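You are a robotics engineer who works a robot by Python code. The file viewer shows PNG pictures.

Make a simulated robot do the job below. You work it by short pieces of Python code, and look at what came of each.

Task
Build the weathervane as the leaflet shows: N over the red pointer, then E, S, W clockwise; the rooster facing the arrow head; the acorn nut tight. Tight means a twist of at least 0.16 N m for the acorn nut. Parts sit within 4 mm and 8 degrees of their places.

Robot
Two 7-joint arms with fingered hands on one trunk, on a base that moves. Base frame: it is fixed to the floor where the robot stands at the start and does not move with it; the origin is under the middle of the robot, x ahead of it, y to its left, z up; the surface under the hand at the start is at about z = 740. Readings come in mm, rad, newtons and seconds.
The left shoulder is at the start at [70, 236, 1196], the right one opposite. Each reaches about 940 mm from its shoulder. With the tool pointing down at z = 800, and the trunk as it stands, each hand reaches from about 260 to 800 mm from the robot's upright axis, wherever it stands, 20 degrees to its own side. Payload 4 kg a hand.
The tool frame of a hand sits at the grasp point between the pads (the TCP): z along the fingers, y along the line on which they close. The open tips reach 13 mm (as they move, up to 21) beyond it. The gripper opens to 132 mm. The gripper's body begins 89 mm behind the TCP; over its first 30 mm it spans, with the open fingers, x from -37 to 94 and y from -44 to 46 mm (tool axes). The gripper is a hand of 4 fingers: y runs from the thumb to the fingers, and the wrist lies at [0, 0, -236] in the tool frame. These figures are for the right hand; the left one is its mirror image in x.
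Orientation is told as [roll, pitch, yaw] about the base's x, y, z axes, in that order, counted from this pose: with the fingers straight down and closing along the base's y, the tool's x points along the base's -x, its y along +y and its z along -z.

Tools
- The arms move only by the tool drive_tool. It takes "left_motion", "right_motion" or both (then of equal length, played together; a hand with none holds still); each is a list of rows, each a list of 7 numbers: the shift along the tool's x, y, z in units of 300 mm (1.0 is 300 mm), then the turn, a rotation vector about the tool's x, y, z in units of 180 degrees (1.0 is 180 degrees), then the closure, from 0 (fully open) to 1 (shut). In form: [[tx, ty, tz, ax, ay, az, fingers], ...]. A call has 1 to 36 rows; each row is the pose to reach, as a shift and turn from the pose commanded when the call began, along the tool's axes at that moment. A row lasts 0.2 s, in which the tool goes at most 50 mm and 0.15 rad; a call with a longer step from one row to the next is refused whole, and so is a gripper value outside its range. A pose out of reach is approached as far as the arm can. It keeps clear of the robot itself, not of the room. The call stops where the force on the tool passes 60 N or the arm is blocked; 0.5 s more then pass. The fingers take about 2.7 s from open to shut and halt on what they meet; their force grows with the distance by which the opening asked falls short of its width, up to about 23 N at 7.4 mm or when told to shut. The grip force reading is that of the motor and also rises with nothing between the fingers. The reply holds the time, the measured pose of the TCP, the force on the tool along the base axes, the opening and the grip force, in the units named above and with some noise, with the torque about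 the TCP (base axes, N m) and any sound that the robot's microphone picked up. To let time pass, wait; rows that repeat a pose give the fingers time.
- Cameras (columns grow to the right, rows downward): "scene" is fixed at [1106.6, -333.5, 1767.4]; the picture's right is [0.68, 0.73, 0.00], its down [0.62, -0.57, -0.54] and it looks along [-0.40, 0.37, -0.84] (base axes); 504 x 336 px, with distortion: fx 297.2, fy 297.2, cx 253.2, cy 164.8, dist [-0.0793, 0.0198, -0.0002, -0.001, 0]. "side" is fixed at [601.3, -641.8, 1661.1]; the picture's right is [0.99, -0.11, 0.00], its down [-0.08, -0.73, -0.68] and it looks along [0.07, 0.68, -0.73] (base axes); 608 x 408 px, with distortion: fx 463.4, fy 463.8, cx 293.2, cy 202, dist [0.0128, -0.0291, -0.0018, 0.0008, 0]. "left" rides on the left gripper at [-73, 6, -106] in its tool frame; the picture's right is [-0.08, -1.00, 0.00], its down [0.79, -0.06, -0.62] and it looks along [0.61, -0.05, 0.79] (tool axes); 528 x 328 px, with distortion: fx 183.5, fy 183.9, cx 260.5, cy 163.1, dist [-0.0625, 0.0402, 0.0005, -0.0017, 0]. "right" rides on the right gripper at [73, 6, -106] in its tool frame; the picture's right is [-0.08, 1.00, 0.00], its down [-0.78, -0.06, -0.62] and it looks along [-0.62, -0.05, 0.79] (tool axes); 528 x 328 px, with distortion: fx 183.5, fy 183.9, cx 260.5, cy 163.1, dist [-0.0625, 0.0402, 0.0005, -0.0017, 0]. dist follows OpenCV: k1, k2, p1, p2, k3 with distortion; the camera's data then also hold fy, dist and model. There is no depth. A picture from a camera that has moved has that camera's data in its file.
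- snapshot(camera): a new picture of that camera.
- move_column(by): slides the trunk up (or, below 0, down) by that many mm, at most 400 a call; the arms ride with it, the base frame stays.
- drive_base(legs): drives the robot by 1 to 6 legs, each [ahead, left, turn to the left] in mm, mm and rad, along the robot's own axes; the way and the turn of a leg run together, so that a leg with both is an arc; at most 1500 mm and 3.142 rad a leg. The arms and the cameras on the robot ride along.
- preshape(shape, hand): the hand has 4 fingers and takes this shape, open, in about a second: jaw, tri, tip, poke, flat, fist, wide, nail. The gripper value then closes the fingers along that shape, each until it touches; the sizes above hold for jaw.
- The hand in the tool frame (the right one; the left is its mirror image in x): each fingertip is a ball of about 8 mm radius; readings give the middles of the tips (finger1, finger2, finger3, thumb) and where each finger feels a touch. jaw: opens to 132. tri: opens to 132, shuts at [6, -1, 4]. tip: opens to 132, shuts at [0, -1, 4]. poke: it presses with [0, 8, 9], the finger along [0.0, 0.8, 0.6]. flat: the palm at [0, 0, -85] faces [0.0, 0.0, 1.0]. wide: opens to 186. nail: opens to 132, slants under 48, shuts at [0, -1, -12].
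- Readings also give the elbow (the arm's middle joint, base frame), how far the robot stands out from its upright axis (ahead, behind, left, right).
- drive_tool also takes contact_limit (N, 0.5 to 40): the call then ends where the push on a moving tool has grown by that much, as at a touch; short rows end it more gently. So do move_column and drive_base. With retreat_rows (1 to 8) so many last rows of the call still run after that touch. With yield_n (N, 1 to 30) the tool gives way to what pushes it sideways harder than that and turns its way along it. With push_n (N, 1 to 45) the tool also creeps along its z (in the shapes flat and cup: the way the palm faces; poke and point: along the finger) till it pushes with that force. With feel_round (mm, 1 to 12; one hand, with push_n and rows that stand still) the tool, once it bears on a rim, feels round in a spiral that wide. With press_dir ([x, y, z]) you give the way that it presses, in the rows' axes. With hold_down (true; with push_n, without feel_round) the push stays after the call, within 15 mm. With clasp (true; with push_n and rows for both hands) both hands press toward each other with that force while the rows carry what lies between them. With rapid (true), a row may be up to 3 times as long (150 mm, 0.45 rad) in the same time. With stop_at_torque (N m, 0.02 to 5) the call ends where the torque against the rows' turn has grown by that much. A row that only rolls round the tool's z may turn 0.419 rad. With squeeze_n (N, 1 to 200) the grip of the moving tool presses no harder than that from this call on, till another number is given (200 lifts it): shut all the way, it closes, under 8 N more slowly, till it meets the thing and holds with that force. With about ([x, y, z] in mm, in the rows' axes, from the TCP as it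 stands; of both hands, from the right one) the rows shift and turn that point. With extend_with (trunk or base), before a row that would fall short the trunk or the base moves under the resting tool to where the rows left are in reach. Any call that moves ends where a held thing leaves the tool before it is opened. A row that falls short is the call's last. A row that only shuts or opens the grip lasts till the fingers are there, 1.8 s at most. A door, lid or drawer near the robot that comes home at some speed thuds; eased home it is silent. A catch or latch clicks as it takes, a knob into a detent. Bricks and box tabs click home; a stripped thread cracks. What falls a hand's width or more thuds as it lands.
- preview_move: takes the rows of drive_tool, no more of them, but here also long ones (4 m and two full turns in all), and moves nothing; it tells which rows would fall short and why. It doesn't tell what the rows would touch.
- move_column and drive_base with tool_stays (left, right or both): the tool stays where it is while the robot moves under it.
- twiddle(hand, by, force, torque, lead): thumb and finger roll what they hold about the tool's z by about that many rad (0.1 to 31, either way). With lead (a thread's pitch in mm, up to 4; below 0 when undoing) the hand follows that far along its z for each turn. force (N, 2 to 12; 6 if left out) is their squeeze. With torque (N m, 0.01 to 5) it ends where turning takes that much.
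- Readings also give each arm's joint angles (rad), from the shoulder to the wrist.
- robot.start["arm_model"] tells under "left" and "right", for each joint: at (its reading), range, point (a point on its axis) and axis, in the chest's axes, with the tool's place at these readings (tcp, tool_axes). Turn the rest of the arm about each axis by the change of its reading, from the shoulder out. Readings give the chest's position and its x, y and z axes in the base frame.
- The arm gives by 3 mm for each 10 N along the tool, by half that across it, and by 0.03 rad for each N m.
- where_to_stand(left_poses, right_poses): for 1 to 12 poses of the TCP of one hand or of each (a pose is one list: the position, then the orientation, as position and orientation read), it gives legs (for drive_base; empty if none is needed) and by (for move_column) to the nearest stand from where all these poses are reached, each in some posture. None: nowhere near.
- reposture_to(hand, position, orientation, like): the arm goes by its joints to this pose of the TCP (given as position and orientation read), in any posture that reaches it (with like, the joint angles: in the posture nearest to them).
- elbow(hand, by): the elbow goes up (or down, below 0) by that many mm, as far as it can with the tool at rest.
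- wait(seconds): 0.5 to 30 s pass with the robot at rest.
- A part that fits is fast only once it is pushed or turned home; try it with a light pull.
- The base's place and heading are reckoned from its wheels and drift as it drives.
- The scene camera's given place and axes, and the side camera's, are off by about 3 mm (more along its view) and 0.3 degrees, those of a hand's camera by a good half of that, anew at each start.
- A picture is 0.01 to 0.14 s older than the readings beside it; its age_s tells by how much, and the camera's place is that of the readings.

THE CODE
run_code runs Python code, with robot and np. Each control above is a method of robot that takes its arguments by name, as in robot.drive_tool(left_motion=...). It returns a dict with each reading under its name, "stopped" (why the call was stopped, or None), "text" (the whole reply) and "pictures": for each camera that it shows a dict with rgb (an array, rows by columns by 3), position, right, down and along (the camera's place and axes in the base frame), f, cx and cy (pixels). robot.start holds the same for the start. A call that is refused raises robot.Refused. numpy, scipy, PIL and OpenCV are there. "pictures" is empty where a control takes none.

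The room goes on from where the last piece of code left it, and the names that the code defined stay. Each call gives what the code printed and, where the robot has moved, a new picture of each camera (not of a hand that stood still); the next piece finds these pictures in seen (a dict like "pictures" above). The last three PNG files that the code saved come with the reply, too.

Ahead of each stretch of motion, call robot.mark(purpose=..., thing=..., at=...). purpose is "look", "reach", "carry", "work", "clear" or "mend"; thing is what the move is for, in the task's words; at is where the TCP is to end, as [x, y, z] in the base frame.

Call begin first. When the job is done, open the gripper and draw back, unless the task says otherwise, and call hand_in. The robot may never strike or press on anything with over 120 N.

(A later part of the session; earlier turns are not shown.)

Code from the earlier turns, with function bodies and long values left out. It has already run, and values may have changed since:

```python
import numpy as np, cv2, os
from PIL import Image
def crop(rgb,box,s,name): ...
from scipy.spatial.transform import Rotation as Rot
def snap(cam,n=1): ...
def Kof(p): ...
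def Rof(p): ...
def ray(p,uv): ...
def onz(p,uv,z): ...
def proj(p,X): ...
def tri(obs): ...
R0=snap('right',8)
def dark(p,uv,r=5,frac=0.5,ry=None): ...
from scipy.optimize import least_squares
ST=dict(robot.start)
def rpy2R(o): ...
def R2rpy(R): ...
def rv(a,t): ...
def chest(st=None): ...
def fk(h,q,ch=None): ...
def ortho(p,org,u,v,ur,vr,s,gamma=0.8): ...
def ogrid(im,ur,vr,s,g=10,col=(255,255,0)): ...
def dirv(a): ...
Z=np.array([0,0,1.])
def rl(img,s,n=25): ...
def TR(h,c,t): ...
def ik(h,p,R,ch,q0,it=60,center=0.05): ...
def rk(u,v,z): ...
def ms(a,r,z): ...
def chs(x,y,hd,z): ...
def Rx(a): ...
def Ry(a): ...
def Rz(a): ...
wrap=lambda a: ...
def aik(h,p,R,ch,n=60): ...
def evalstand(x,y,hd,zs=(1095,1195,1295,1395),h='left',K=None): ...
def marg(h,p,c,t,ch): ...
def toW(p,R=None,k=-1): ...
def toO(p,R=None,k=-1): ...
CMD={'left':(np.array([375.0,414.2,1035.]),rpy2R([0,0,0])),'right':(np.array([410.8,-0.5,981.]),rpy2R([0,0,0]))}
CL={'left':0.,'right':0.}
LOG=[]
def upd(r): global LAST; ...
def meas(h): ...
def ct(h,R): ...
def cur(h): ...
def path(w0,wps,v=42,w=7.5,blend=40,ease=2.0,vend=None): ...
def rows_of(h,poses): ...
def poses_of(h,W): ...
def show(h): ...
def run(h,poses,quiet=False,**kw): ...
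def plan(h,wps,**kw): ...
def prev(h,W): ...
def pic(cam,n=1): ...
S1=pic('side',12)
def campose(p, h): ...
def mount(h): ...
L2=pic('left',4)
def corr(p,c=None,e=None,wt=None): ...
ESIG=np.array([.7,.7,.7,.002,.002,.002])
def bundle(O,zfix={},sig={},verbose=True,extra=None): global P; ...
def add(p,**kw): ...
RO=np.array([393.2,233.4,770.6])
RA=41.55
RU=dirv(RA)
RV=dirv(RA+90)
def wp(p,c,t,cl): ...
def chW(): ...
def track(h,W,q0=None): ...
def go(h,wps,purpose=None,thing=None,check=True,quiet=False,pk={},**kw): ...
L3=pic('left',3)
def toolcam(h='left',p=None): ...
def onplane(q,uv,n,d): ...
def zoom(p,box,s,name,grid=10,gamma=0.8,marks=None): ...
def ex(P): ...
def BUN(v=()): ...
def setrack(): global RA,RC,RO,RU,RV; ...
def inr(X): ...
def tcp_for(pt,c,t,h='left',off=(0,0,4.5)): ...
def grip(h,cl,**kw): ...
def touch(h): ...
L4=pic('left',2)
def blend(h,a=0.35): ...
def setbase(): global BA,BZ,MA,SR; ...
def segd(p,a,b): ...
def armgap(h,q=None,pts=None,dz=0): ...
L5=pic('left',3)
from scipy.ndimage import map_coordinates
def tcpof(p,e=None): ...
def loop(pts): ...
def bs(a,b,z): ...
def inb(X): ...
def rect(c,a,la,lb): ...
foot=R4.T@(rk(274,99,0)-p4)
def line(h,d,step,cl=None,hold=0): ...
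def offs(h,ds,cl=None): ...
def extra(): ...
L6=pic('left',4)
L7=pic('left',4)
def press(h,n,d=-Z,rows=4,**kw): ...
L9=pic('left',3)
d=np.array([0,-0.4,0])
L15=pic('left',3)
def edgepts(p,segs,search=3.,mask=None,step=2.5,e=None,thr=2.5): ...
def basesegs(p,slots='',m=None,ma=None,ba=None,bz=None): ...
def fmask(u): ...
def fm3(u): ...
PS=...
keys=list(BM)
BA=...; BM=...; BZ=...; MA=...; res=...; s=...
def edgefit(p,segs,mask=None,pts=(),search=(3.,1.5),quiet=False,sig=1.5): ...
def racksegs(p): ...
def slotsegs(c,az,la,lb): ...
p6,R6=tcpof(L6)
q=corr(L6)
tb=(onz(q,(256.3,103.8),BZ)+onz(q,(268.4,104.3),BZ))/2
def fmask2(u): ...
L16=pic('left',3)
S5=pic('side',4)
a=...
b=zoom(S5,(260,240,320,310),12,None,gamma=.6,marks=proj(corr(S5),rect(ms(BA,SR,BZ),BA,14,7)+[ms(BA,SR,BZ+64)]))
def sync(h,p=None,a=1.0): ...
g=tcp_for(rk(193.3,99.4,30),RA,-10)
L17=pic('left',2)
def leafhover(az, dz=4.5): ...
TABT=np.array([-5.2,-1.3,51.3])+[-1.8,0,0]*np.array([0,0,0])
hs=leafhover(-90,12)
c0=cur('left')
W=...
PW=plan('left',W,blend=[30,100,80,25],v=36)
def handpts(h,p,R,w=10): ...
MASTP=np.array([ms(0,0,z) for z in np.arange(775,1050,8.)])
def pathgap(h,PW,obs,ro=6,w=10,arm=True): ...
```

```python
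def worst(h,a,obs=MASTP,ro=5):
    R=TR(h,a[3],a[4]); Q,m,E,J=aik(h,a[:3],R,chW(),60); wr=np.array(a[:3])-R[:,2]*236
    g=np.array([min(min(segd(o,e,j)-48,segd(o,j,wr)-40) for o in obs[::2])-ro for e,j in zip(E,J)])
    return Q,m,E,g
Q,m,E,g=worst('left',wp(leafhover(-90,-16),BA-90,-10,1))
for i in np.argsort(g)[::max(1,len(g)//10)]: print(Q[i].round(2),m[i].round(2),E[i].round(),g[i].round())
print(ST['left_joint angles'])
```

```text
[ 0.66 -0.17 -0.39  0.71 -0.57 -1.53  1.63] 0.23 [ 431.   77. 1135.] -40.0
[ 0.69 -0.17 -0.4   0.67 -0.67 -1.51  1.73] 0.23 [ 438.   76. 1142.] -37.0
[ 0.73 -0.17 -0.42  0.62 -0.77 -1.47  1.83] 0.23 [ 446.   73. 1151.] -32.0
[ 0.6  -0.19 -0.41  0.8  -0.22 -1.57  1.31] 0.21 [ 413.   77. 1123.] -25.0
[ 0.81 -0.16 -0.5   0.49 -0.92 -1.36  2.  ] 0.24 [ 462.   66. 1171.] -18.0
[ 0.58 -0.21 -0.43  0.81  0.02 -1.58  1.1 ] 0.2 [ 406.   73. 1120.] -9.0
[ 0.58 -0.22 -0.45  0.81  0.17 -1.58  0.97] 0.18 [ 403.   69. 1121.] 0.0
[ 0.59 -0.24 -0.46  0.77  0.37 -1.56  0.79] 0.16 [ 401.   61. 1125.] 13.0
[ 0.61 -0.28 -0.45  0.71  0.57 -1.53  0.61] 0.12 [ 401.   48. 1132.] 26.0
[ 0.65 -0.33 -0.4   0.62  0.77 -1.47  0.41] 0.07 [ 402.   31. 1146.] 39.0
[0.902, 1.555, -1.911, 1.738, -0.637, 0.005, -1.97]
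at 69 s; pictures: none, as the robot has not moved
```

```python
def sols(h,a,ch,obs=MASTP,ro=5,q0=None):
    R=TR(h,a[3],a[4]); Q,m,E,J=aik(h,a[:3],R,ch,80); wr=np.array(a[:3])-R[:,2]*236
    if not len(m): return None
    g=np.array([min(min(segd(o,e,j)-48,segd(o,j,wr)-40) for o in obs[::3])-ro for e,j in zip(E,J)])
    return Q,m,E,g
for hd in (-19.5,-28,-35):
  for z in (1385,1335,1285,1235):
    row=[]
    for t in (-10,-6):
      for dz in (-18,60):
        a=wp(ms(BA-90,SR,BZ+dz)-TR('left',BA-90,t)@TABT,BA-90,t,1); s=sols('left',a,chs(95,20,hd,z))
        if s is None: row.append('none'); continue
        Q,m,E,g=s; k=(Q[:,6]<0)
        if not k.any(): row.append('nobranch'); continue
        i=np.argmax(np.where(k,m,-1)); row.append('m%.2f g%d (gmin %d) q2 %.2f q5 %.2f'%(m[i],g[i],g[k].min(),Q[i,1],Q[i,4]))
    print(hd,z,row)
```

```text
-19.5 1385 ['m0.02 g51 (gmin 51) q2 -0.31 q5 -0.98', 'm0.15 g76 (gmin 66) q2 -0.18 q5 -1.02', 'm0.10 g31 (gmin 31) q2 -0.19 q5 -0.87', 'm0.20 g63 (gmin 58) q2 -0.09 q5 -0.95']
-19.5 1335 ['m0.11 g51 (gmin 51) q2 -0.22 q5 -0.98', 'm0.18 g76 (gmin 76) q2 -0.14 q5 -1.06', 'm0.16 g31 (gmin 31) q2 -0.12 q5 -0.91', 'm0.24 g63 (gmin 63) q2 -0.05 q5 -0.98']
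-19.5 1285 ['m0.17 g51 (gmin 36) q2 -0.17 q5 -1.02', 'm0.22 g76 (gmin 76) q2 -0.12 q5 -1.06', 'm0.21 g31 (gmin 30) q2 -0.08 q5 -0.95', 'm0.26 g63 (gmin 63) q2 -0.02 q5 -1.02']
-19.5 1235 ['m0.21 g51 (gmin 49) q2 -0.13 q5 -1.06', 'm0.24 g76 (gmin 76) q2 -0.10 q5 -1.09', 'm0.24 g31 (gmin 30) q2 -0.04 q5 -0.98', 'm0.27 g63 (gmin 63) q2 -0.00 q5 -1.06']
-28 1385 ['m0.16 g51 (gmin 51) q2 -0.02 q5 -0.95', 'm0.23 g76 (gmin 76) q2 0.07 q5 -1.02', 'm0.20 g31 (gmin 31) q2 0.07 q5 -0.87', 'm0.25 g63 (gmin 63) q2 0.15 q5 -0.95']
-28 1335 ['m0.20 g51 (gmin 39) q2 0.04 q5 -0.98', 'm0.26 g76 (gmin 76) q2 0.11 q5 -1.06', 'm0.23 g31 (gmin 31) q2 0.13 q5 -0.95', 'm0.29 g63 (gmin 63) q2 0.19 q5 -1.02']
-28 1285 ['m0.23 g51 (gmin 51) q2 0.10 q5 -1.06', 'm0.28 g76 (gmin 76) q2 0.13 q5 -1.09', 'm0.28 g31 (gmin 31) q2 0.17 q5 -0.98', 'm0.32 g63 (gmin 63) q2 0.22 q5 -1.06']
-28 1235 ['m0.26 g51 (gmin 47) q2 0.13 q5 -1.09', 'm0.29 g76 (gmin 76) q2 0.15 q5 -1.13', 'm0.29 g31 (gmin 30) q2 0.20 q5 -1.02', 'm0.33 g63 (gmin 63) q2 0.23 q5 -1.09']
-35 1385 ['m0.21 g51 (gmin 48) q2 0.19 q5 -0.95', 'm0.27 g76 (gmin 76) q2 0.27 q5 -1.02', 'm0.24 g31 (gmin 31) q2 0.27 q5 -0.87', 'm0.29 g63 (gmin 63) q2 0.35 q5 -0.98']
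-35 1335 ['m0.25 g51 (gmin 51) q2 0.24 q5 -0.98', 'm0.30 g76 (gmin 76) q2 0.32 q5 -1.09', 'm0.27 g31 (gmin 31) q2 0.33 q5 -0.95', 'm0.32 g63 (gmin 63) q2 0.40 q5 -1.06']
-35 1285 ['m0.29 g51 (gmin 50) q2 0.29 q5 -1.06', 'm0.31 g76 (gmin 76) q2 0.34 q5 -1.13', 'm0.30 g31 (gmin 31) q2 0.38 q5 -1.02', 'm0.34 g63 (gmin 63) q2 0.42 q5 -1.09']
-35 1235 ['m0.30 g51 (gmin 48) q2 0.34 q5 -1.13', 'm0.30 g76 (gmin 76) q2 0.35 q5 -1.17', 'm0.32 g31 (gmin 31) q2 0.40 q5 -1.06', 'm0.33 g63 (gmin 63) q2 0.43 q5 -1.13']
at 69 s; pictures: none, as the robot has not moved
```

```python
sync('left',None,0.7)
TABT=np.array([-5.6,-1.8,53.3])
hs=leafhover(-90,9); c0=cur('left')
W=[wp(c0[:3]+Z*115,RA,-10,1),wp(ms(BA+150,175,915),-20,-10,1),wp(ms(BA+215,150,915),-62,-10,1),wp(hs+dirv(BA-90)*25+Z*75,BA-90,-10,1),wp(hs+Z*65,BA-90,-10,1)]
r=go('left',W,'carry','second leaf to the right-hand slot',pk=dict(blend=[30,100,80,25],v=36))
print(ST['left_joint angles'],armgap('left'),armgap('left',dz=-95)); sync('left',None,.7)
def column(by,**kw):
    z0=ST['chest position'][2]; r=upd(robot.move_column(by=by,**kw))
    for h in CMD:
        if kw.get('tool_stays') not in (h,'both'): CMD[h]=(CMD[h][0]+Z*by,CMD[h][1])
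    print('column',r['stopped'],ST['chest position'])
if min(armgap('left',dz=-95))>8 and np.linalg.norm(toW(*meas('left'))[0]-hs-Z*65)<6:
    column(-65); show('left')
    L18=pic('left',3); edgefit(L18,basesegs(L18,'N'),fmask); sync('left',L18)
    p,R=tcpof(L18); print('tab',inb(p+R@TABT))
    zoom(L18,(235,80,290,160),11,'a.png',gamma=0.55,marks=proj(corr(L18),rect(ms(BA-90,SR,BZ),BA-90,10.4,5.35)+rect(p+R@TABT,BA-90,10,5)))
```

```text
sync [-1.1  1.1  1.8] [ 1.7 -1.9 -2.4]
left t=75.2 p [ 640.7 -136.5  898. ] c,t -72.0 -9.7 F [-0.1, 0.0, -1.0] T [0.03, 0.04, 0.01] w 4.9 g 15.0 stop: None
[1.52, -0.138, -2.283, 0.944, -1.114, 0.387, -2.906] [284, 143, 87, 34, 20] [202, 64, 49, 34, 20]
  sync [ 0.3 -0.1  1.7] [-4.7 -3.6 -1.2]
column None [97.1, 20.7, 1321.6]
left t=76.7 p [ 640.6 -136.   833.6] c,t -72.0 -9.9 F [-0.4, 0.1, -0.7] T [0.0, 0.0, 0.0] w 4.8 g 15.2 stop: None
  fit n 70 rms 0.21 e [ 0.5 -1.5 -1. ] [ 0.3  1.  -0. ]
  sync [-0.3  0.6  1. ] [-0.   1.7  0.6]
tab [-5.0000e-02 -5.1550e+01  7.8002e+02]
at 77 s; pictures: scene, right, left, side, a.png
```

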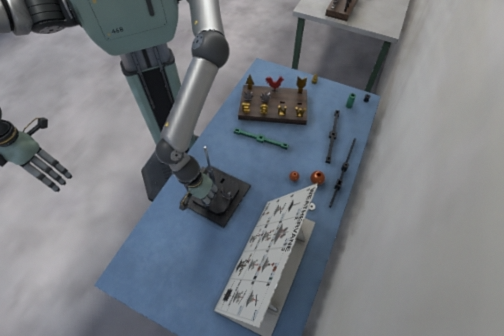

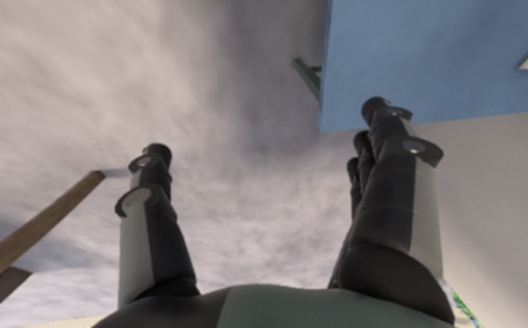

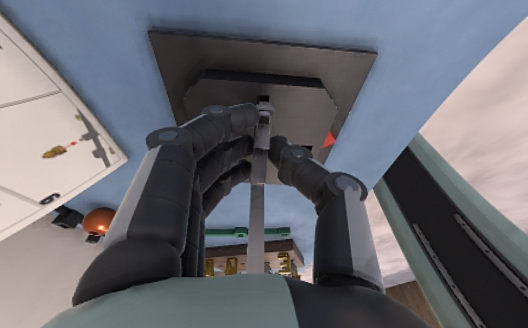

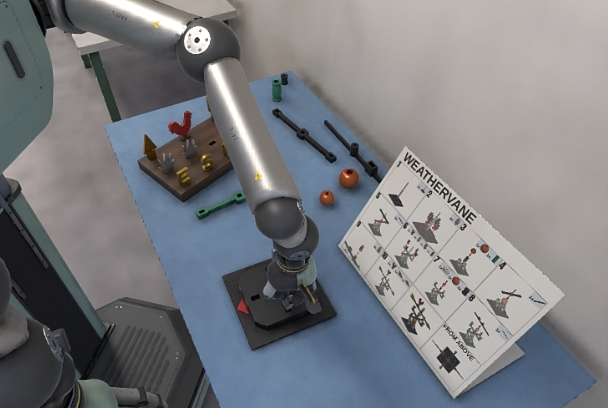

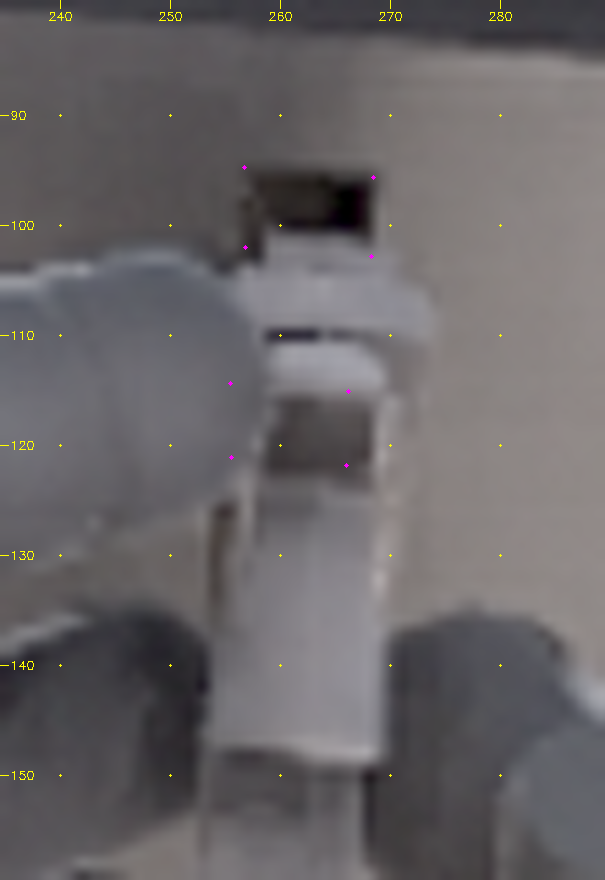

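```python
def tabpos(p,uvL,uvR,z,c,half=10):
    q=corr(p); X=(onz(q,uvL,z)+onz(q,uvR,z))/2; print('  width',np.linalg.norm(onz(q,uvL,z)-onz(q,uvR,z)).round(1)); return X-dirv(c)*half
def insert(h,d,gap,depth,thing,over=2.5,lim=6,dirn=-Z):
    """shift by d, then go down gap (to the rim) and depth further"""
    dirn=np.array(dirn,float)
    zs=[z for z in np.arange(gap-2,1,-4.5)[::-1]]+[gap,gap+2]+list(np.arange(gap+5.5,gap+depth-2,4))+[gap+depth-1.5,gap+depth+over*.4,gap+depth+over,gap+depth+over,gap+depth+over]
    n0=max(1,len([z for z in zs if z<gap-1.5]))
    ds=[d*min(1,(i+1)/max(1,n0-1))+dirn*z for i,z in enumerate(zs)]
    if gap<4: ds=[d]+ds
    p0=toW(*meas(h))[0]; c0=toW(*CMD[h])[0]
    robot.mark(purpose='carry',thing=thing,at=[float(a) for a in toO(c0+d+dirn*(gap+depth))])
    r=run(h,offs(h,ds),contact_limit=lim); extra()
    print('  went',((toW(*meas(h))[0]-c0)@dirn).round(1),'of',round(gap+depth,1))
    return r
p,R=tcpof(L18); tz=(p+R@TABT)[2]
tb=tabpos(L18,(258.6,100.8),(270.4,101.3),tz,BA-90); d=(ms(BA-90,SR,tz)-tb); print(inb(tb),d)
r=insert('left',d,tz-BZ,18,'second leaf into its slot')
```

```text
width 10.2
[ -1.65 -53.   780.02] [1.2763954  1.41253152 0.        ]
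left t=79.3 p [ 640.1 -133.2  805.1] c,t -72.0 -9.9 F [-0.6, 1.1, 1.7] T [0.03, 0.02, 0.01] w 5.4 g 15.4 stop: stopped in row 11 (left hand): the force on the tool changed by as much as was asked; the commanded pose now lies on the row's line, as far along as the tool got
    ["stopped in row 11 (left hand): the force on the tool changed by as much as was asked; the commanded pose now lies on the row's line, as far along as the tool got"]
  went 28.4 of 29.2
at 79 s; pictures: scene, left, side
```

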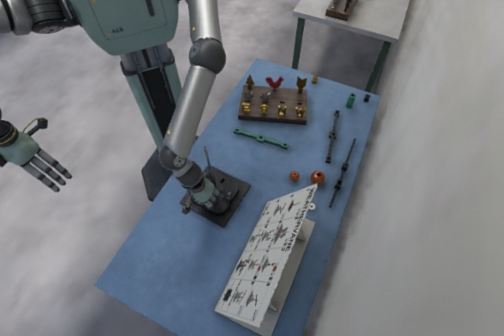

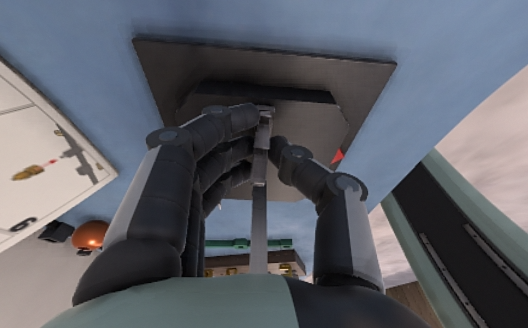

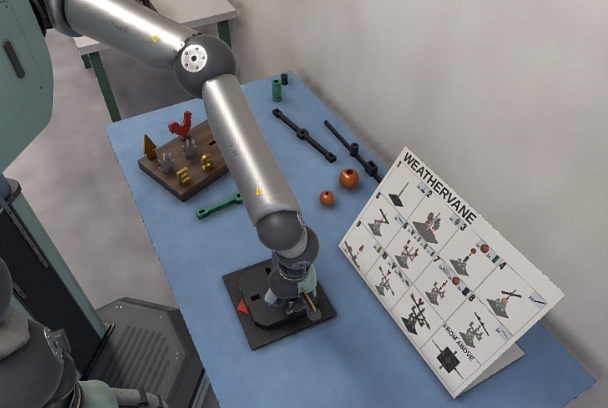

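```python
robot.mark(purpose='clear',thing='second leaf',at=[float(a) for a in toO(cur('left')[:3]+Z*80)])
r=grip('left',0.82,quiet=True); sync('left',None,.6)
c0=cur('left'); g=tcp_for(rk(113.3,99.2,30),RA,-10)
W=[wp(c0[:3]+Z*85+dirv(BA-90)*25,BA-90,-10,.8),wp(ms(BA+215,150,905),-58,-10,.8),wp(ms(BA+150,175,915),-15,-10,.8),wp(g+Z*100,RA,-10,.8),wp(g+Z*10,RA,-10,.8)]
PW=plan('left',W,blend=[30,80,100,40],v=38); print(min(a[0] for a in pathgap('left',PW,MASTP,w=26,arm=False)))
r=go('left',W,'reach','third leaf in the rack',pk=dict(blend=[30,80,100,40],v=38)); print(ST['left_joint angles'])
L19=pic('left',3); edgefit(L19,racksegs(L19)+slotsegs(rk(194,99,0),RA,10.5,5.4),fmask2); print(inr(tcpof(L19)[0]),inr(cur('left')[:3]),inr(toW(*meas('left'))[0]))
S5=pic('side',4)
a=zoom(L19,(220,0,320,190),4,None,marks=proj(corr(L19),rect(rk(194,99,0),RA,10.5,5.4)+rect(rk(114,99,0),RA,14,7)+rect(rk(114,99,64),RA,.1,4.5)))
b=zoom(S5,(255,250,320,326),10,None,gamma=.6,marks=proj(corr(S5),rect(ms(BA-90,SR,BZ),BA-90,14,7)+[ms(BA-90,SR,BZ+64)]))
Image.fromarray(np.hstack([a,b])).save('a.png')
```

```text
{'left_fingertips': [[-23.0, 20.0, 5.6], [0.5, 19.5, 4.9], [22.7, 19.3, 5.8], [-0.5, -21.8, 3.5]]} {}
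  sync [ 0.2  0.1 -0.4] [ 0.1  1.2 -0.5]
23
left t=87.0 p [414.1 379.3 816.4] c,t 41.4 -10.0 F [-0.3, 1.1, 0.1] T [0.01, 0.0, -0.01] w 25.9 g 0.0 stop: None
[1.388, 1.798, -2.203, 2.135, -0.88, -0.195, -1.88]
  fit n 17 rms 0.40 e [ 0.7 -1.2  1.1] [ 0.4 -0.1  0.3]
[114.3  95.1  44.3] [114.1  99.2  44.4] [113.1  95.1  44.9]
at 87 s; pictures: scene, left, side, a.png
```

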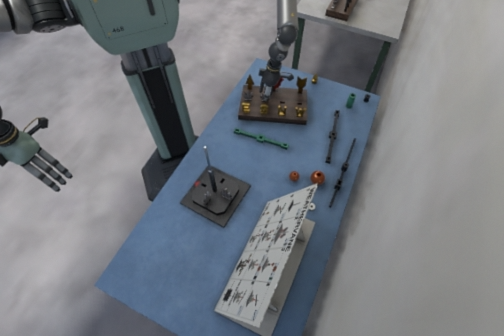

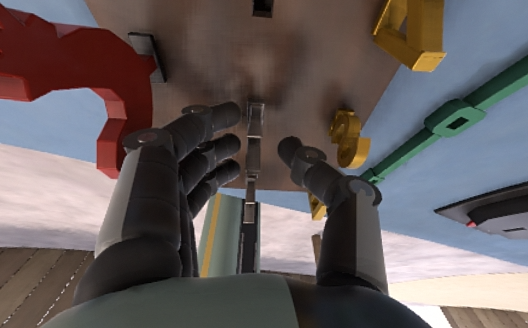

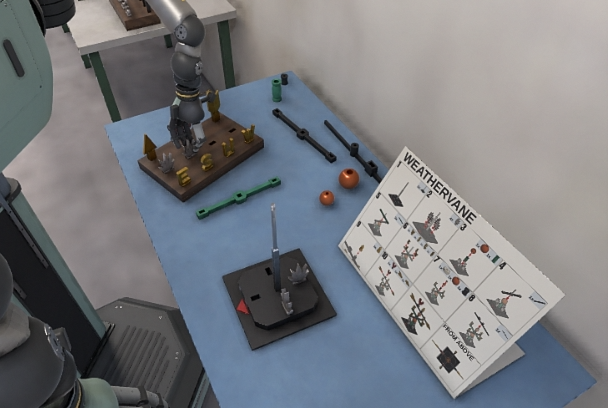

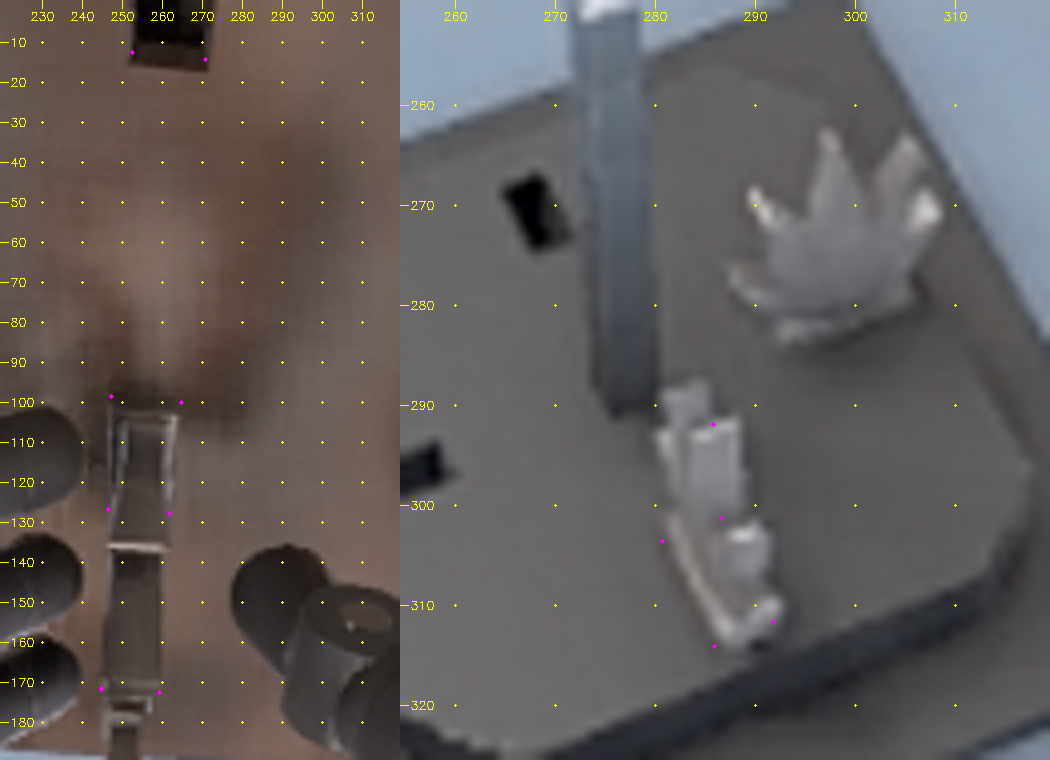

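```python
sync('left',L19)
g=tcp_for(rk(113.3,99.8,29),RA,-10)
r=go('left',[wp(g,RA,-10,.84)],pk=dict(v=12),check=False)
r=grip('left',1.0); sync('left',None,.5)
L20=pic('left',2); gz=(toW(*meas('left'))[0][2]+tcpof(L20)[0][2]+LOG[-2]['left_position'][2])/3-RO[2]; print('grasp height',gz)
TABT=np.array([-5.6,-2.2,0])+[0,0,gz+18-1]
hs=leafhover(90,8); c0=cur('left')
W=[wp(c0[:3]+Z*115,RA,-10,1),wp(hs+dirv(BA+90)*130+Z*85,BA+75,-10,1),wp(hs+dirv(BA+90)*8+Z*40,BA+90,-10,1),wp(hs,BA+90,-10,1)]
PW=plan('left',W,blend=[30,100,25],v=36); print(pathgap('left',PW,MASTP)[-6:])
r=go('left',W,'carry','third leaf to the left-hand slot',pk=dict(blend=[30,100,25],v=36))
print(ST['left_joint angles'],armgap('left',dz=-30))
L21=pic('left',3); edgefit(L21,basesegs(L21,''),fmask); sync('left',L21)
p,R=tcpof(L21); print('tab',inb(p+R@TABT))
zoom(L21,(235,80,290,160),10,'a.png',gamma=0.55,marks=proj(corr(L21),rect(ms(BA+90,SR,BZ),BA+90,10.4,5.35)[:2]+rect(p+R@TABT,BA+90,10,5)[:2]))
```

```text
sync [ 2.6 -3.2  0.1] [-1.  -0.9  0.9]
left t=88.0 p [411.7 384.2 805.7] c,t 41.5 -10.0 F [0.3, -0.4, -0.9] T [0.05, -0.06, -0.01] w 20.3 g 0.0 stop: None
left t=89.6 p [411.6 384.3 805.4] c,t 41.4 -10.1 F [0.0, 0.0, 0.7] T [0.03, 0.03, 0.0] w 6.2 g 15.2 stop: None
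{'left_fingertips': [[-22.9, 9.7, 5.2], [0.0, 9.9, 5.3], [23.2, 12.3, 4.6], [0.8, -12.1, 3.0]], 'left_touch': [[-21.7, 3.5, 5.3], [0.5, 5.5, 4.5], [23.2, 6.7, 4.7], [0.1, -4.7, 3.7]]} {}
  sync [-0.2  0.8  0.5] [-1.   1.1 -0.4]
grasp height 33.71424540666101
[(128, 173, 0.4), (93, 139, 0.47), (59, 104, 0.5), (30, 70, 0.52), (22, 54, 0.53), (20, 51, 0.54)]
left t=94.6 p [600.3 -29.8 827.3] c,t 107.9 -10.0 F [0.7, -1.2, -0.6] T [0.02, 0.01, 0.01] w 5.0 g 11.2 stop: None
[1.302, 0.613, -1.791, 1.747, -1.054, -0.309, 0.141] [347, 76, 54, 39, 25]
  fit n 64 rms 0.19 e [-0.5  0.1 -0.3] [ 0.8 -0.7  0.5]
  sync [-1.7  1.9 -0.5] [-1.2  4.1 -1.3]
tab [ -1.25  54.34 776.25]
at 95 s; pictures: scene, left, side, a.png
```

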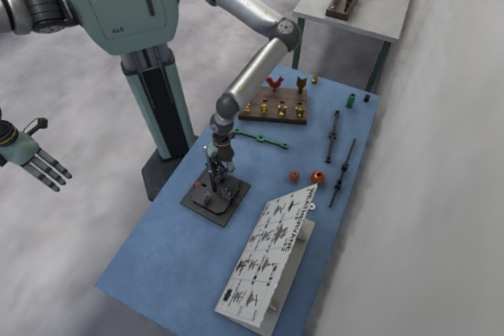

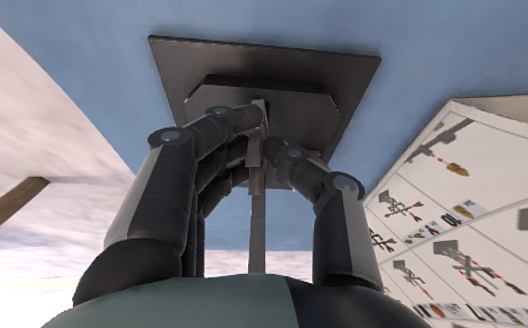

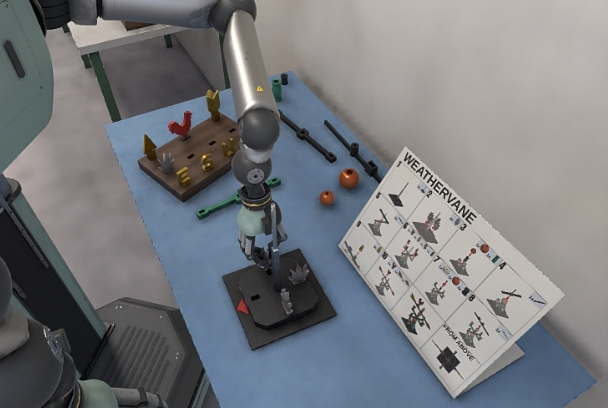

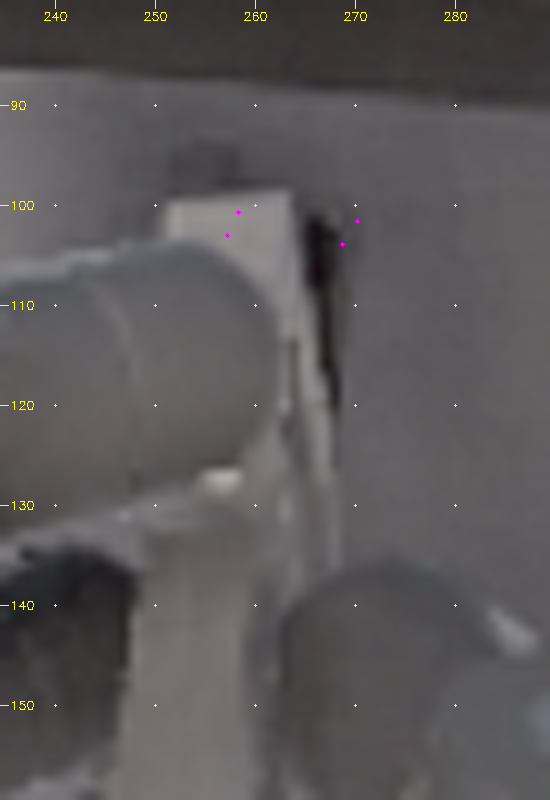

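```python
touch('left'); S6=pic('side',6); C6=pic('scene',6)
a=zoom(L20,(225,90,295,210),7,None,gamma=0.55); b=zoom(L21,(225,90,295,210),7,None,gamma=0.55)
Image.fromarray(np.hstack([a,b])).save('a.png')
zoom(S6,(235,225,295,285),14,'b.png',gamma=0.55)
```

```text
{'left_fingertips': [[-23.4, 6.8, 3.8], [0.1, 12.8, 4.9], [22.6, 9.9, 5.0], [-0.2, -10.6, 2.7]], 'left_touch': [[-17.6, 7.3, 1.8], [-1.3, 7.0, 5.7], [21.7, 3.3, 3.8], [1.3, -3.2, 2.7]]} {}
at 95 s; pictures: a.png, b.png
```

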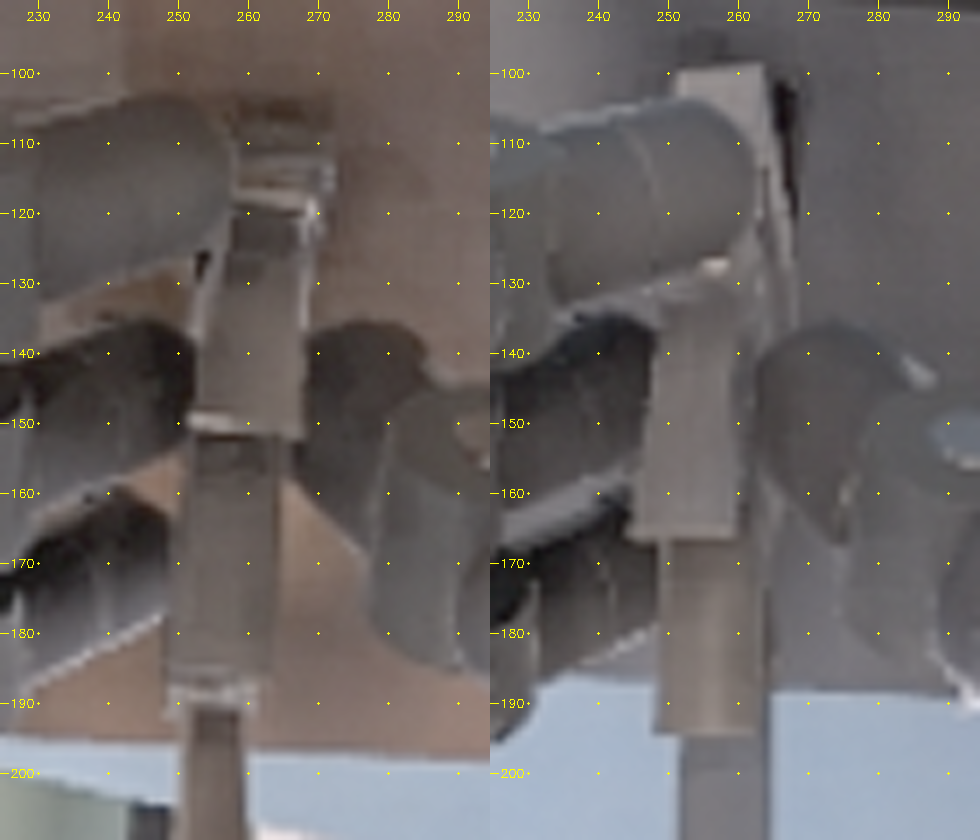

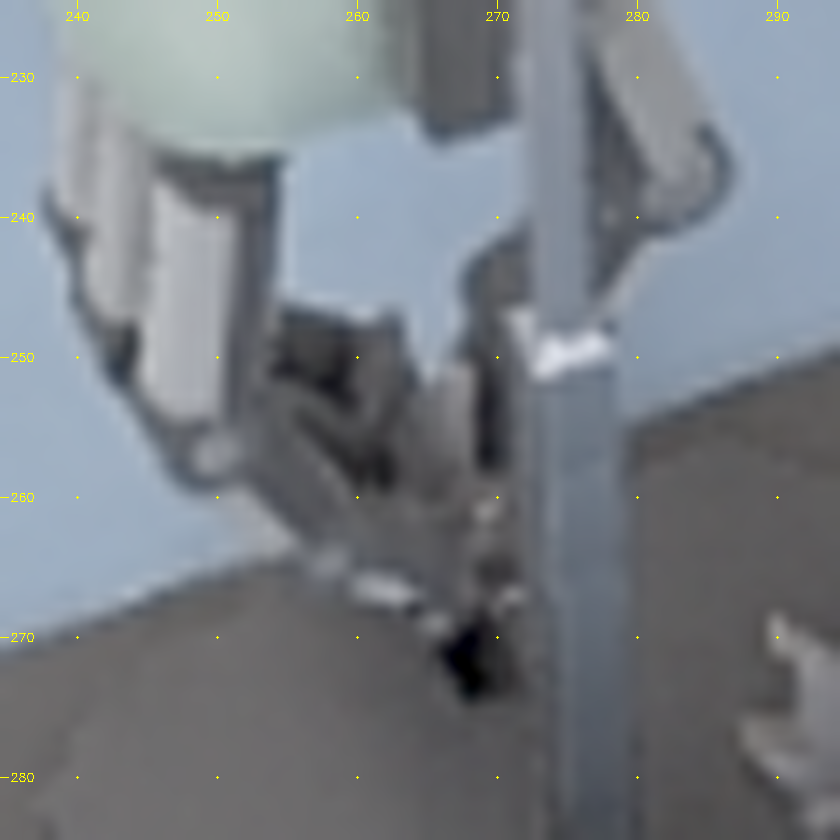

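```python
for nm,obs in [('top',[(L3,(257.8,114),274),(L4,(257.9,188.3),274),(L16,(262.5,177.7),194),(L17,(258,183),194),(L19,(252,172.5),114)]),
               ('up',[(L3,(258.5,88.3),274),(L4,(260.6,153),274),(L16,(264.5,144.3),194),(L17,(261.3,147.7),194),(L19,(253.8,136.2),114)])]:
    oo=[]
    for p,uv,u0 in obs:
        q=corr(p); q['position']=q['position']-RU*u0; oo.append((q,uv))
    X,e=tri(oo); print(nm,inr(X),np.round(e,1).tolist())
LEAF={'topL':(0,4.6,63.5),'topR':(0,-4.6,63.5),'upL':(17,4.6,51.3),'upR':(17,-4.6,51.3),'tabL':(10,5,-18),'tabR':(10,-5,-18)}
def partpose(p,model,obs,X0,c0,pinch=None,free=(4,4,4,.3,.3,.3)):
    """pose of a held part in the true frame; part x = towards azimuth c0, z up"""
    q=corr(p); R0=rv(Z,np.radians(c0)); M=np.array([model[k] for k in obs],float); U=np.array([obs[k] for k in obs],float)
    pt,Rt=tcpof(p)
    def res(x):
        R=Rot.from_rotvec(x[3:]).as_matrix()@R0; T=X0+x[:3]
        r=[((proj(q,M@R.T+T)-U)/.35).ravel(),x/np.array(free)]
        if pinch is not None:
            loc=R.T@(pt+Rt@np.array(pinch[0])-T); r.append((loc-pinch[1])/pinch[2])
        return np.concatenate(r)
    s=least_squares(res,np.zeros(6)); R=Rot.from_rotvec(s.x[3:]).as_matrix()@R0; T=X0+s.x[:3]
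    cov=np.linalg.inv(s.jac.T@s.jac)
    print('  resid',(proj(q,M@R.T+T)-U).round(1).tolist(),'sd',np.sqrt(np.diag(cov))[:3].round(1),np.degrees(np.sqrt(np.diag(cov))[3:]).round(1))
    print('  rot deg (part axes)',np.degrees(R0.T@s.x[3:]).round(1),'pinch in part',(R.T@(pt+Rt@np.array([0,0,4.])-T)).round(1))
    return T,R
T,Rl=partpose(L21,LEAF,{'topL':(248,194.2),'topR':(261.7,194.6),'upL':(244.3,166.6),'upR':(259.6,166.2),'tabL':(251,99.7),'tabR':(263.4,98.5)},ms(BA+90,SR,BZ+25),BA+90,pinch=([0,1.5,4],np.array([0,0,29]),np.array([6,.6,4])),free=(10,10,10,.5,.5,.5))
print(inb(T+Rl@[0,0,-18]))
# the same for the second leaf as a check
T2,R2=partpose(L18,LEAF,{'upL':(253.3,147.6),'upR':(269,148.6),'tabL':(258.6,100.8),'tabR':(270.4,101.3)},ms(BA-90,SR,BZ+29),BA-90,pinch=([0,-1.3,4.5],np.array([0,0,31]),np.array([6,.6,4])),free=(10,10,10,.5,.5,.5))
print(inb(T2+R2@[0,0,-18]))
box=lambda T,R:[T+R@np.array(a,float) for a in [(x,y,z) for x in(-10,10) for y in(-5,5) for z in(-18,)]+[(x,y,z) for x in(-14,14) for y in(-7,7) for z in(0,5)]+[(x,y,z) for x,z in((0,63.5),(17,51.3),(-17,51.3)) for y in(-4.6,4.6)]]
a=zoom(L21,(225,90,295,210),7,None,gamma=0.55,marks=proj(corr(L21),box(T,Rl))); b=zoom(S6,(245,235,285,295),14,None,gamma=0.55,marks=proj(corr(S6),box(T,Rl))); c=zoom(C6,(200,155,240,197),20,None,gamma=0.55,marks=proj(corr(C6),box(T,Rl)))
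Image.fromarray(np.hstack([a,b,c])).save('a.png')
```

```text
top [-1.6 98.8 62.1] [[-0.4, -0.0], [-1.1, -0.5], [-0.3, 1.0], [1.7, 0.5], [0.4, -1.0]]
up [17.2 99.1 50.5] [[0.3, -0.2], [-1.6, -1.0], [-0.0, 0.1], [0.7, 0.3], [0.4, 0.8]]
  resid [[0.1, 0.5], [-0.0, -0.1], [0.4, -0.1], [-0.3, -0.2], [0.4, -0.3], [-0.3, 0.1]] sd [0.2 0.4 0.5] [0.4 0.2 0.7]
  rot deg (part axes) [ -0.8 -11.7  10.2] pinch in part [ 8.8 -2.8 31.2]
[ -4.66  57.92 773.19]
  resid [[-0.1, -0.0], [0.1, 0.0], [0.1, -0.1], [-0.2, 0.1]] sd [0.6 1.1 2. ] [0.6 0.3 1.4]
  rot deg (part axes) [-2.3  1.5  1.9] pinch in part [ 0.7  1.7 32.2]
[ -1.99 -52.56 779.47]
at 95 s; pictures: a.png
```

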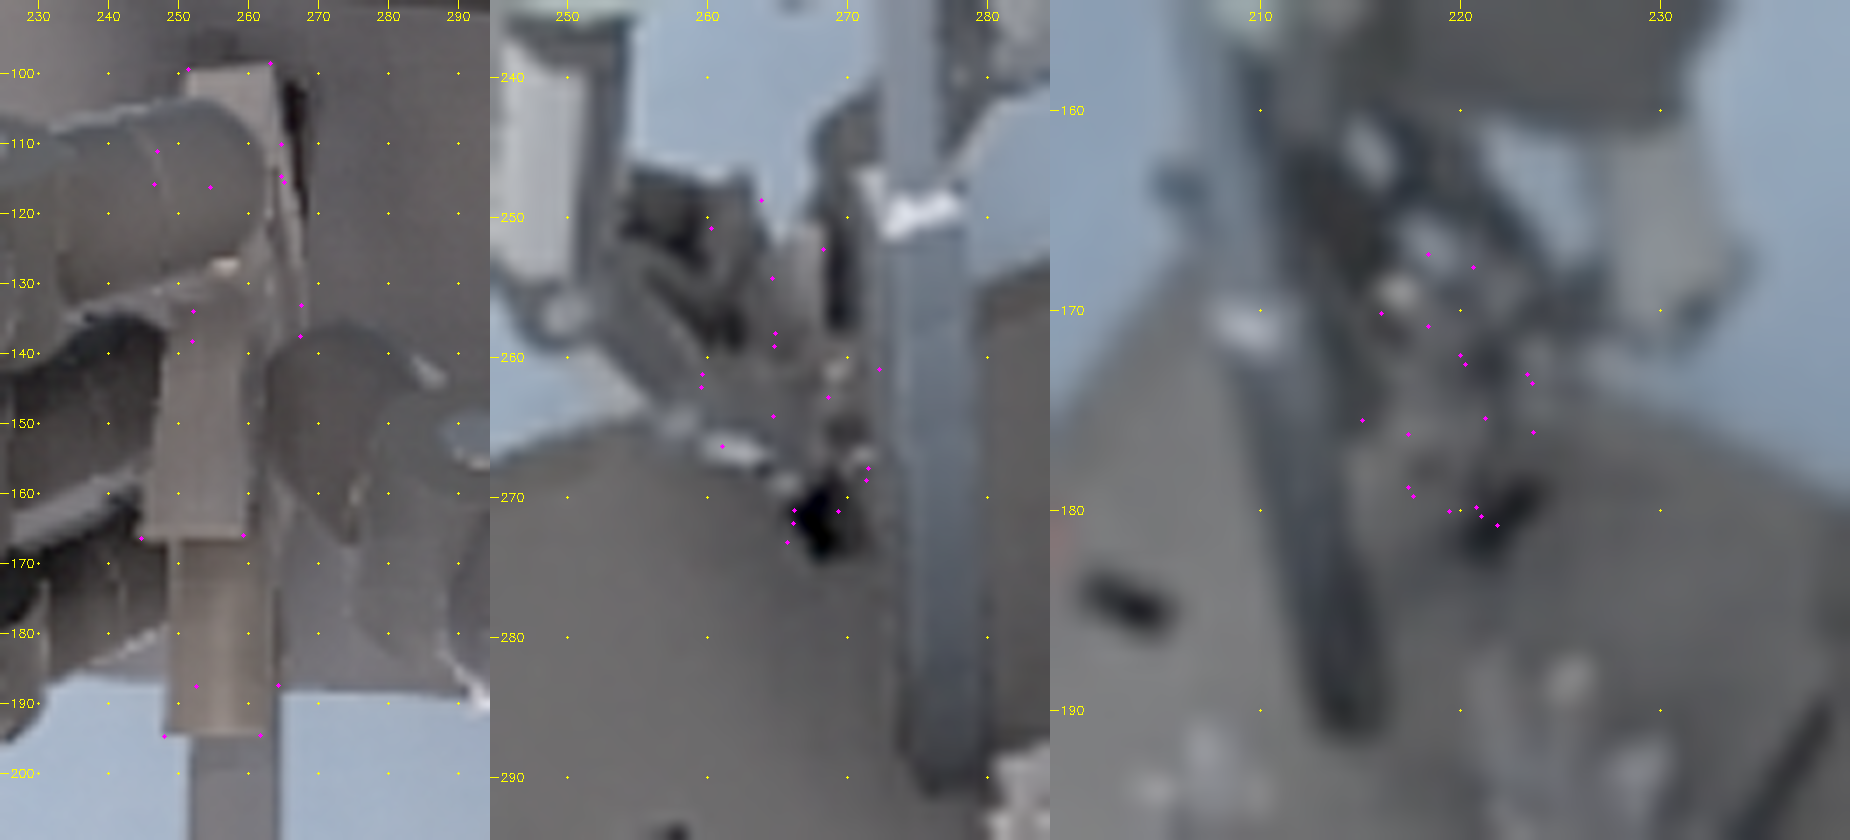

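```python
LEAF={'topL':(-.7,4.6,62.6),'topR':(-.7,-4.6,62.6),'upL':(17.2,4.6,50.6),'upR':(17.2,-4.6,50.6),'tabL':(10,5,-18),'tabR':(10,-5,-18)}
T,Rl=partpose(L21,LEAF,{'topL':(248,194.2),'topR':(261.7,194.6),'upL':(244.3,166.6),'upR':(259.6,166.2),'tabL':(251,99.7),'tabR':(263.4,98.5)},ms(BA+90,SR,BZ+25),BA+90,pinch=([0,1.5,4],np.array([0,0,29]),np.array([8,.8,4])),free=(10,10,10,.5,.5,.5))
def movepart(h,T,Rp,T1,R1,about,n=None,arc=0):
    """poses that take the held part from (T,Rp) to (T1,R1), its point 'about' going straight"""
    p,R=toW(*CMD[h]); w=Rot.from_matrix(R1@Rp.T).as_rotvec(); a0=T+Rp@np.array(about,float); a1=T1+R1@np.array(about,float)
    n=n or int(max(2,np.ceil(np.linalg.norm(w)/.07),np.ceil(np.linalg.norm(a1-a0)/6))); out=[]
    for i in range(1,n+1):
        s=i/n; D=Rot.from_rotvec(w*s).as_matrix(); out.append((a0+(a1-a0)*s+D@(p-a0)+Z*arc*np.sin(np.pi*s),D@R,CL[h]))
    return out
ps=movepart('left',T,Rl,ms(BA+90,SR,BZ+18+6),rv(Z,np.radians(BA+90)),(0,0,-18),arc=1)
robot.mark(purpose='mend',thing='third leaf upright over its slot',at=[float(a) for a in toO(ps[-1][0])])
r=run('left',ps); touch('left')
L22=pic('left',3); edgefit(L22,basesegs(L22,''),fmask)
zoom(L22,(225,90,295,210),8,'a.png',gamma=0.55,marks=proj(corr(L22),box(ms(BA+90,SR,BZ+24),rv(Z,np.radians(BA+90)))+rect(ms(BA+90,SR,BZ),BA+90,10.4,5.35)))
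```

```text
resid [[0.1, 0.4], [-0.1, -0.1], [0.4, -0.1], [-0.3, -0.1], [0.4, -0.3], [-0.3, 0.2]] sd [0.2 0.4 0.5] [0.4 0.2 0.7]
  rot deg (part axes) [ -0.8 -12.4   9.9] pinch in part [ 9.  -2.9 30.7]
left t=95.9 p [605.7 -24.6 827.1] c,t 98.1 -22.3 F [0.3, -0.3, -1.2] T [-0.01, -0.01, 0.0] w 4.8 g 10.4 stop: None
{'left_fingertips': [[-22.9, 7.2, 5.1], [0.1, 12.8, 4.9], [22.4, 9.7, 3.8], [-0.2, -10.6, 2.7]], 'left_touch': [[-16.7, 7.9, 1.9], [-0.9, 6.8, 4.7], [22.2, 3.1, 4.0], [1.0, -3.8, 2.5]]} {}
  fit n 64 rms 0.16 e [ 0.5 -0.7  1.1] [-0.1  0.8  0.4]
at 96 s; pictures: scene, left, side, a.png
```

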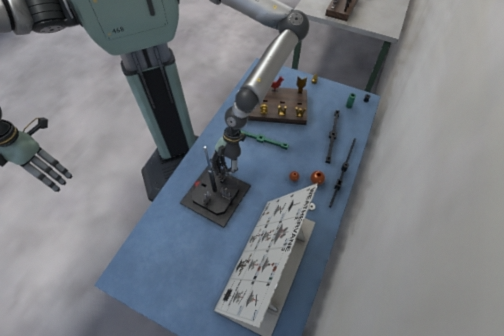

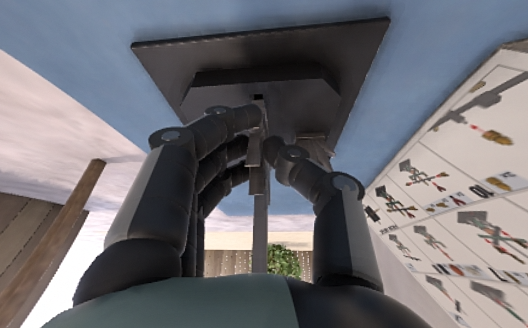

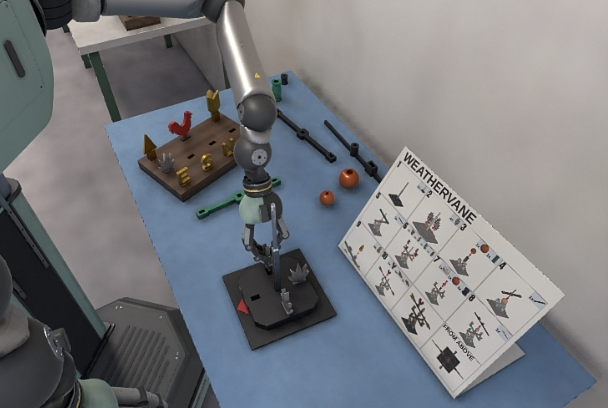

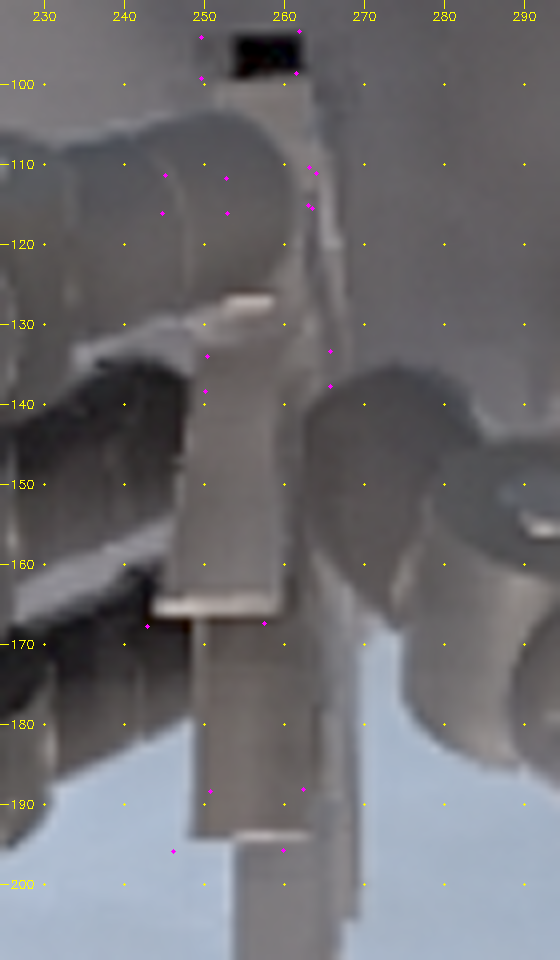

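```python
T,Rl=partpose(L22,LEAF,{'topL':(248,194.3),'topR':(262,194.4),'upL':(243.9,166.5),'upR':(259.4,166.1),'tabL':(251.2,99.7),'tabR':(263.3,98.7)},ms(BA+90,SR,BZ+24),BA+90,pinch=([0,1.5,4],np.array([0,0,29]),np.array([8,.8,4])),free=(10,10,10,.5,.5,.5))
tb=T+Rl@[0,0,-18]; d=ms(BA+90,SR,tb[2])-tb; print(inb(tb),d)
r=insert('left',d,tb[2]-BZ,18,'third leaf into its slot',over=2,lim=5); touch('left')
```

```text
resid [[0.2, 0.4], [-0.3, 0.1], [0.5, -0.1], [-0.4, -0.2], [0.2, -0.1], [-0.2, -0.0]] sd [0.2 0.5 0.4] [0.4 0.2 0.7]
  rot deg (part axes) [-0.3  0.2  1.1] pinch in part [ 8.8 -2.9 30.6]
[  1.52  51.45 774.45] [-1.6277276   0.09504374  0.        ]
left t=97.5 p [604.8 -24.6 818.2] c,t 98.3 -22.2 F [-1.4, 0.3, 0.3] T [0.01, 0.01, -0.02] w 4.0 g 12.2 stop: stopped in row 6 (left hand): the force on the tool changed by as much as was asked; the commanded pose now lies on the row's line, as far along as the tool got
    ["stopped in row 6 (left hand): the force on the tool changed by as much as was asked; the commanded pose now lies on the row's line, as far along as the tool got"]
  went 9.0 of 23.6
{'left_fingertips': [[-22.9, 7.2, 5.1], [0.1, 12.8, 4.9], [22.4, 9.7, 3.8], [-0.2, -10.6, 2.7]], 'left_touch': [[-15.7, 7.6, 3.2], [-1.1, 6.9, 5.0], [22.4, 2.1, 3.7], [1.7, -4.0, 4.2]]} {}
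at 97 s; pictures: scene, left, side
```

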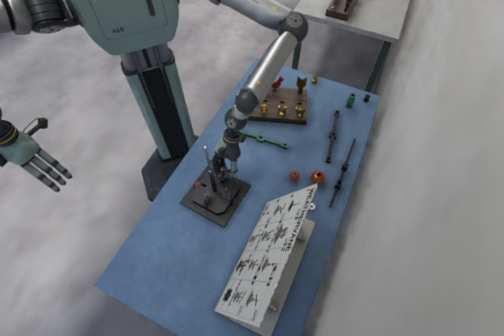

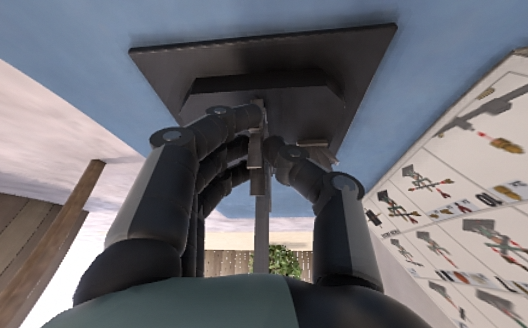

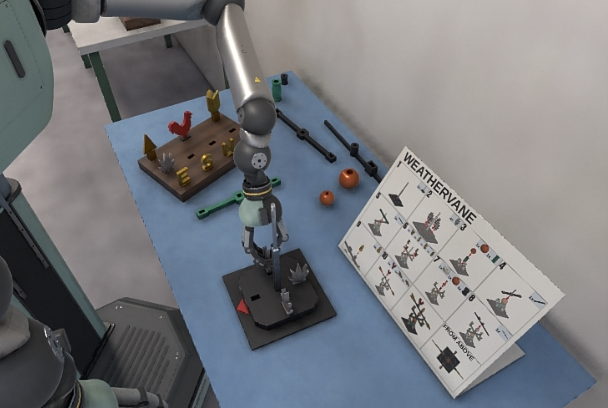

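```python
L23=pic('left',4); edgefit(L23,basesegs(L23,''),fmask)
p2,R2=tcpof(L22); p3,R3=tcpof(L23); T3=p3+R3@R2.T@(T-p2); Rl3=R3@R2.T@Rl; print(inb(T3+Rl3@[0,0,-18]))
a=zoom(L22,(240,88,275,135),16,None,gamma=0.5,marks=proj(corr(L22),rect(ms(BA+90,SR,BZ),BA+90,10.4,5.35)))
b=zoom(L23,(240,88,275,135),16,None,gamma=0.5,marks=proj(corr(L23),rect(ms(BA+90,SR,BZ),BA+90,10.4,5.35)))
c=zoom(L23,(235,155,275,202),16,None,gamma=0.5)
Image.fromarray(np.hstack([a,b,c])).save('a.png')
```

```text
fit n 64 rms 0.14 e [-0.2  0.7 -0.2] [-0.1 -0.2  0.1]
[-1.0000e-02  5.1330e+01  7.6548e+02]
at 97 s; pictures: a.png
```

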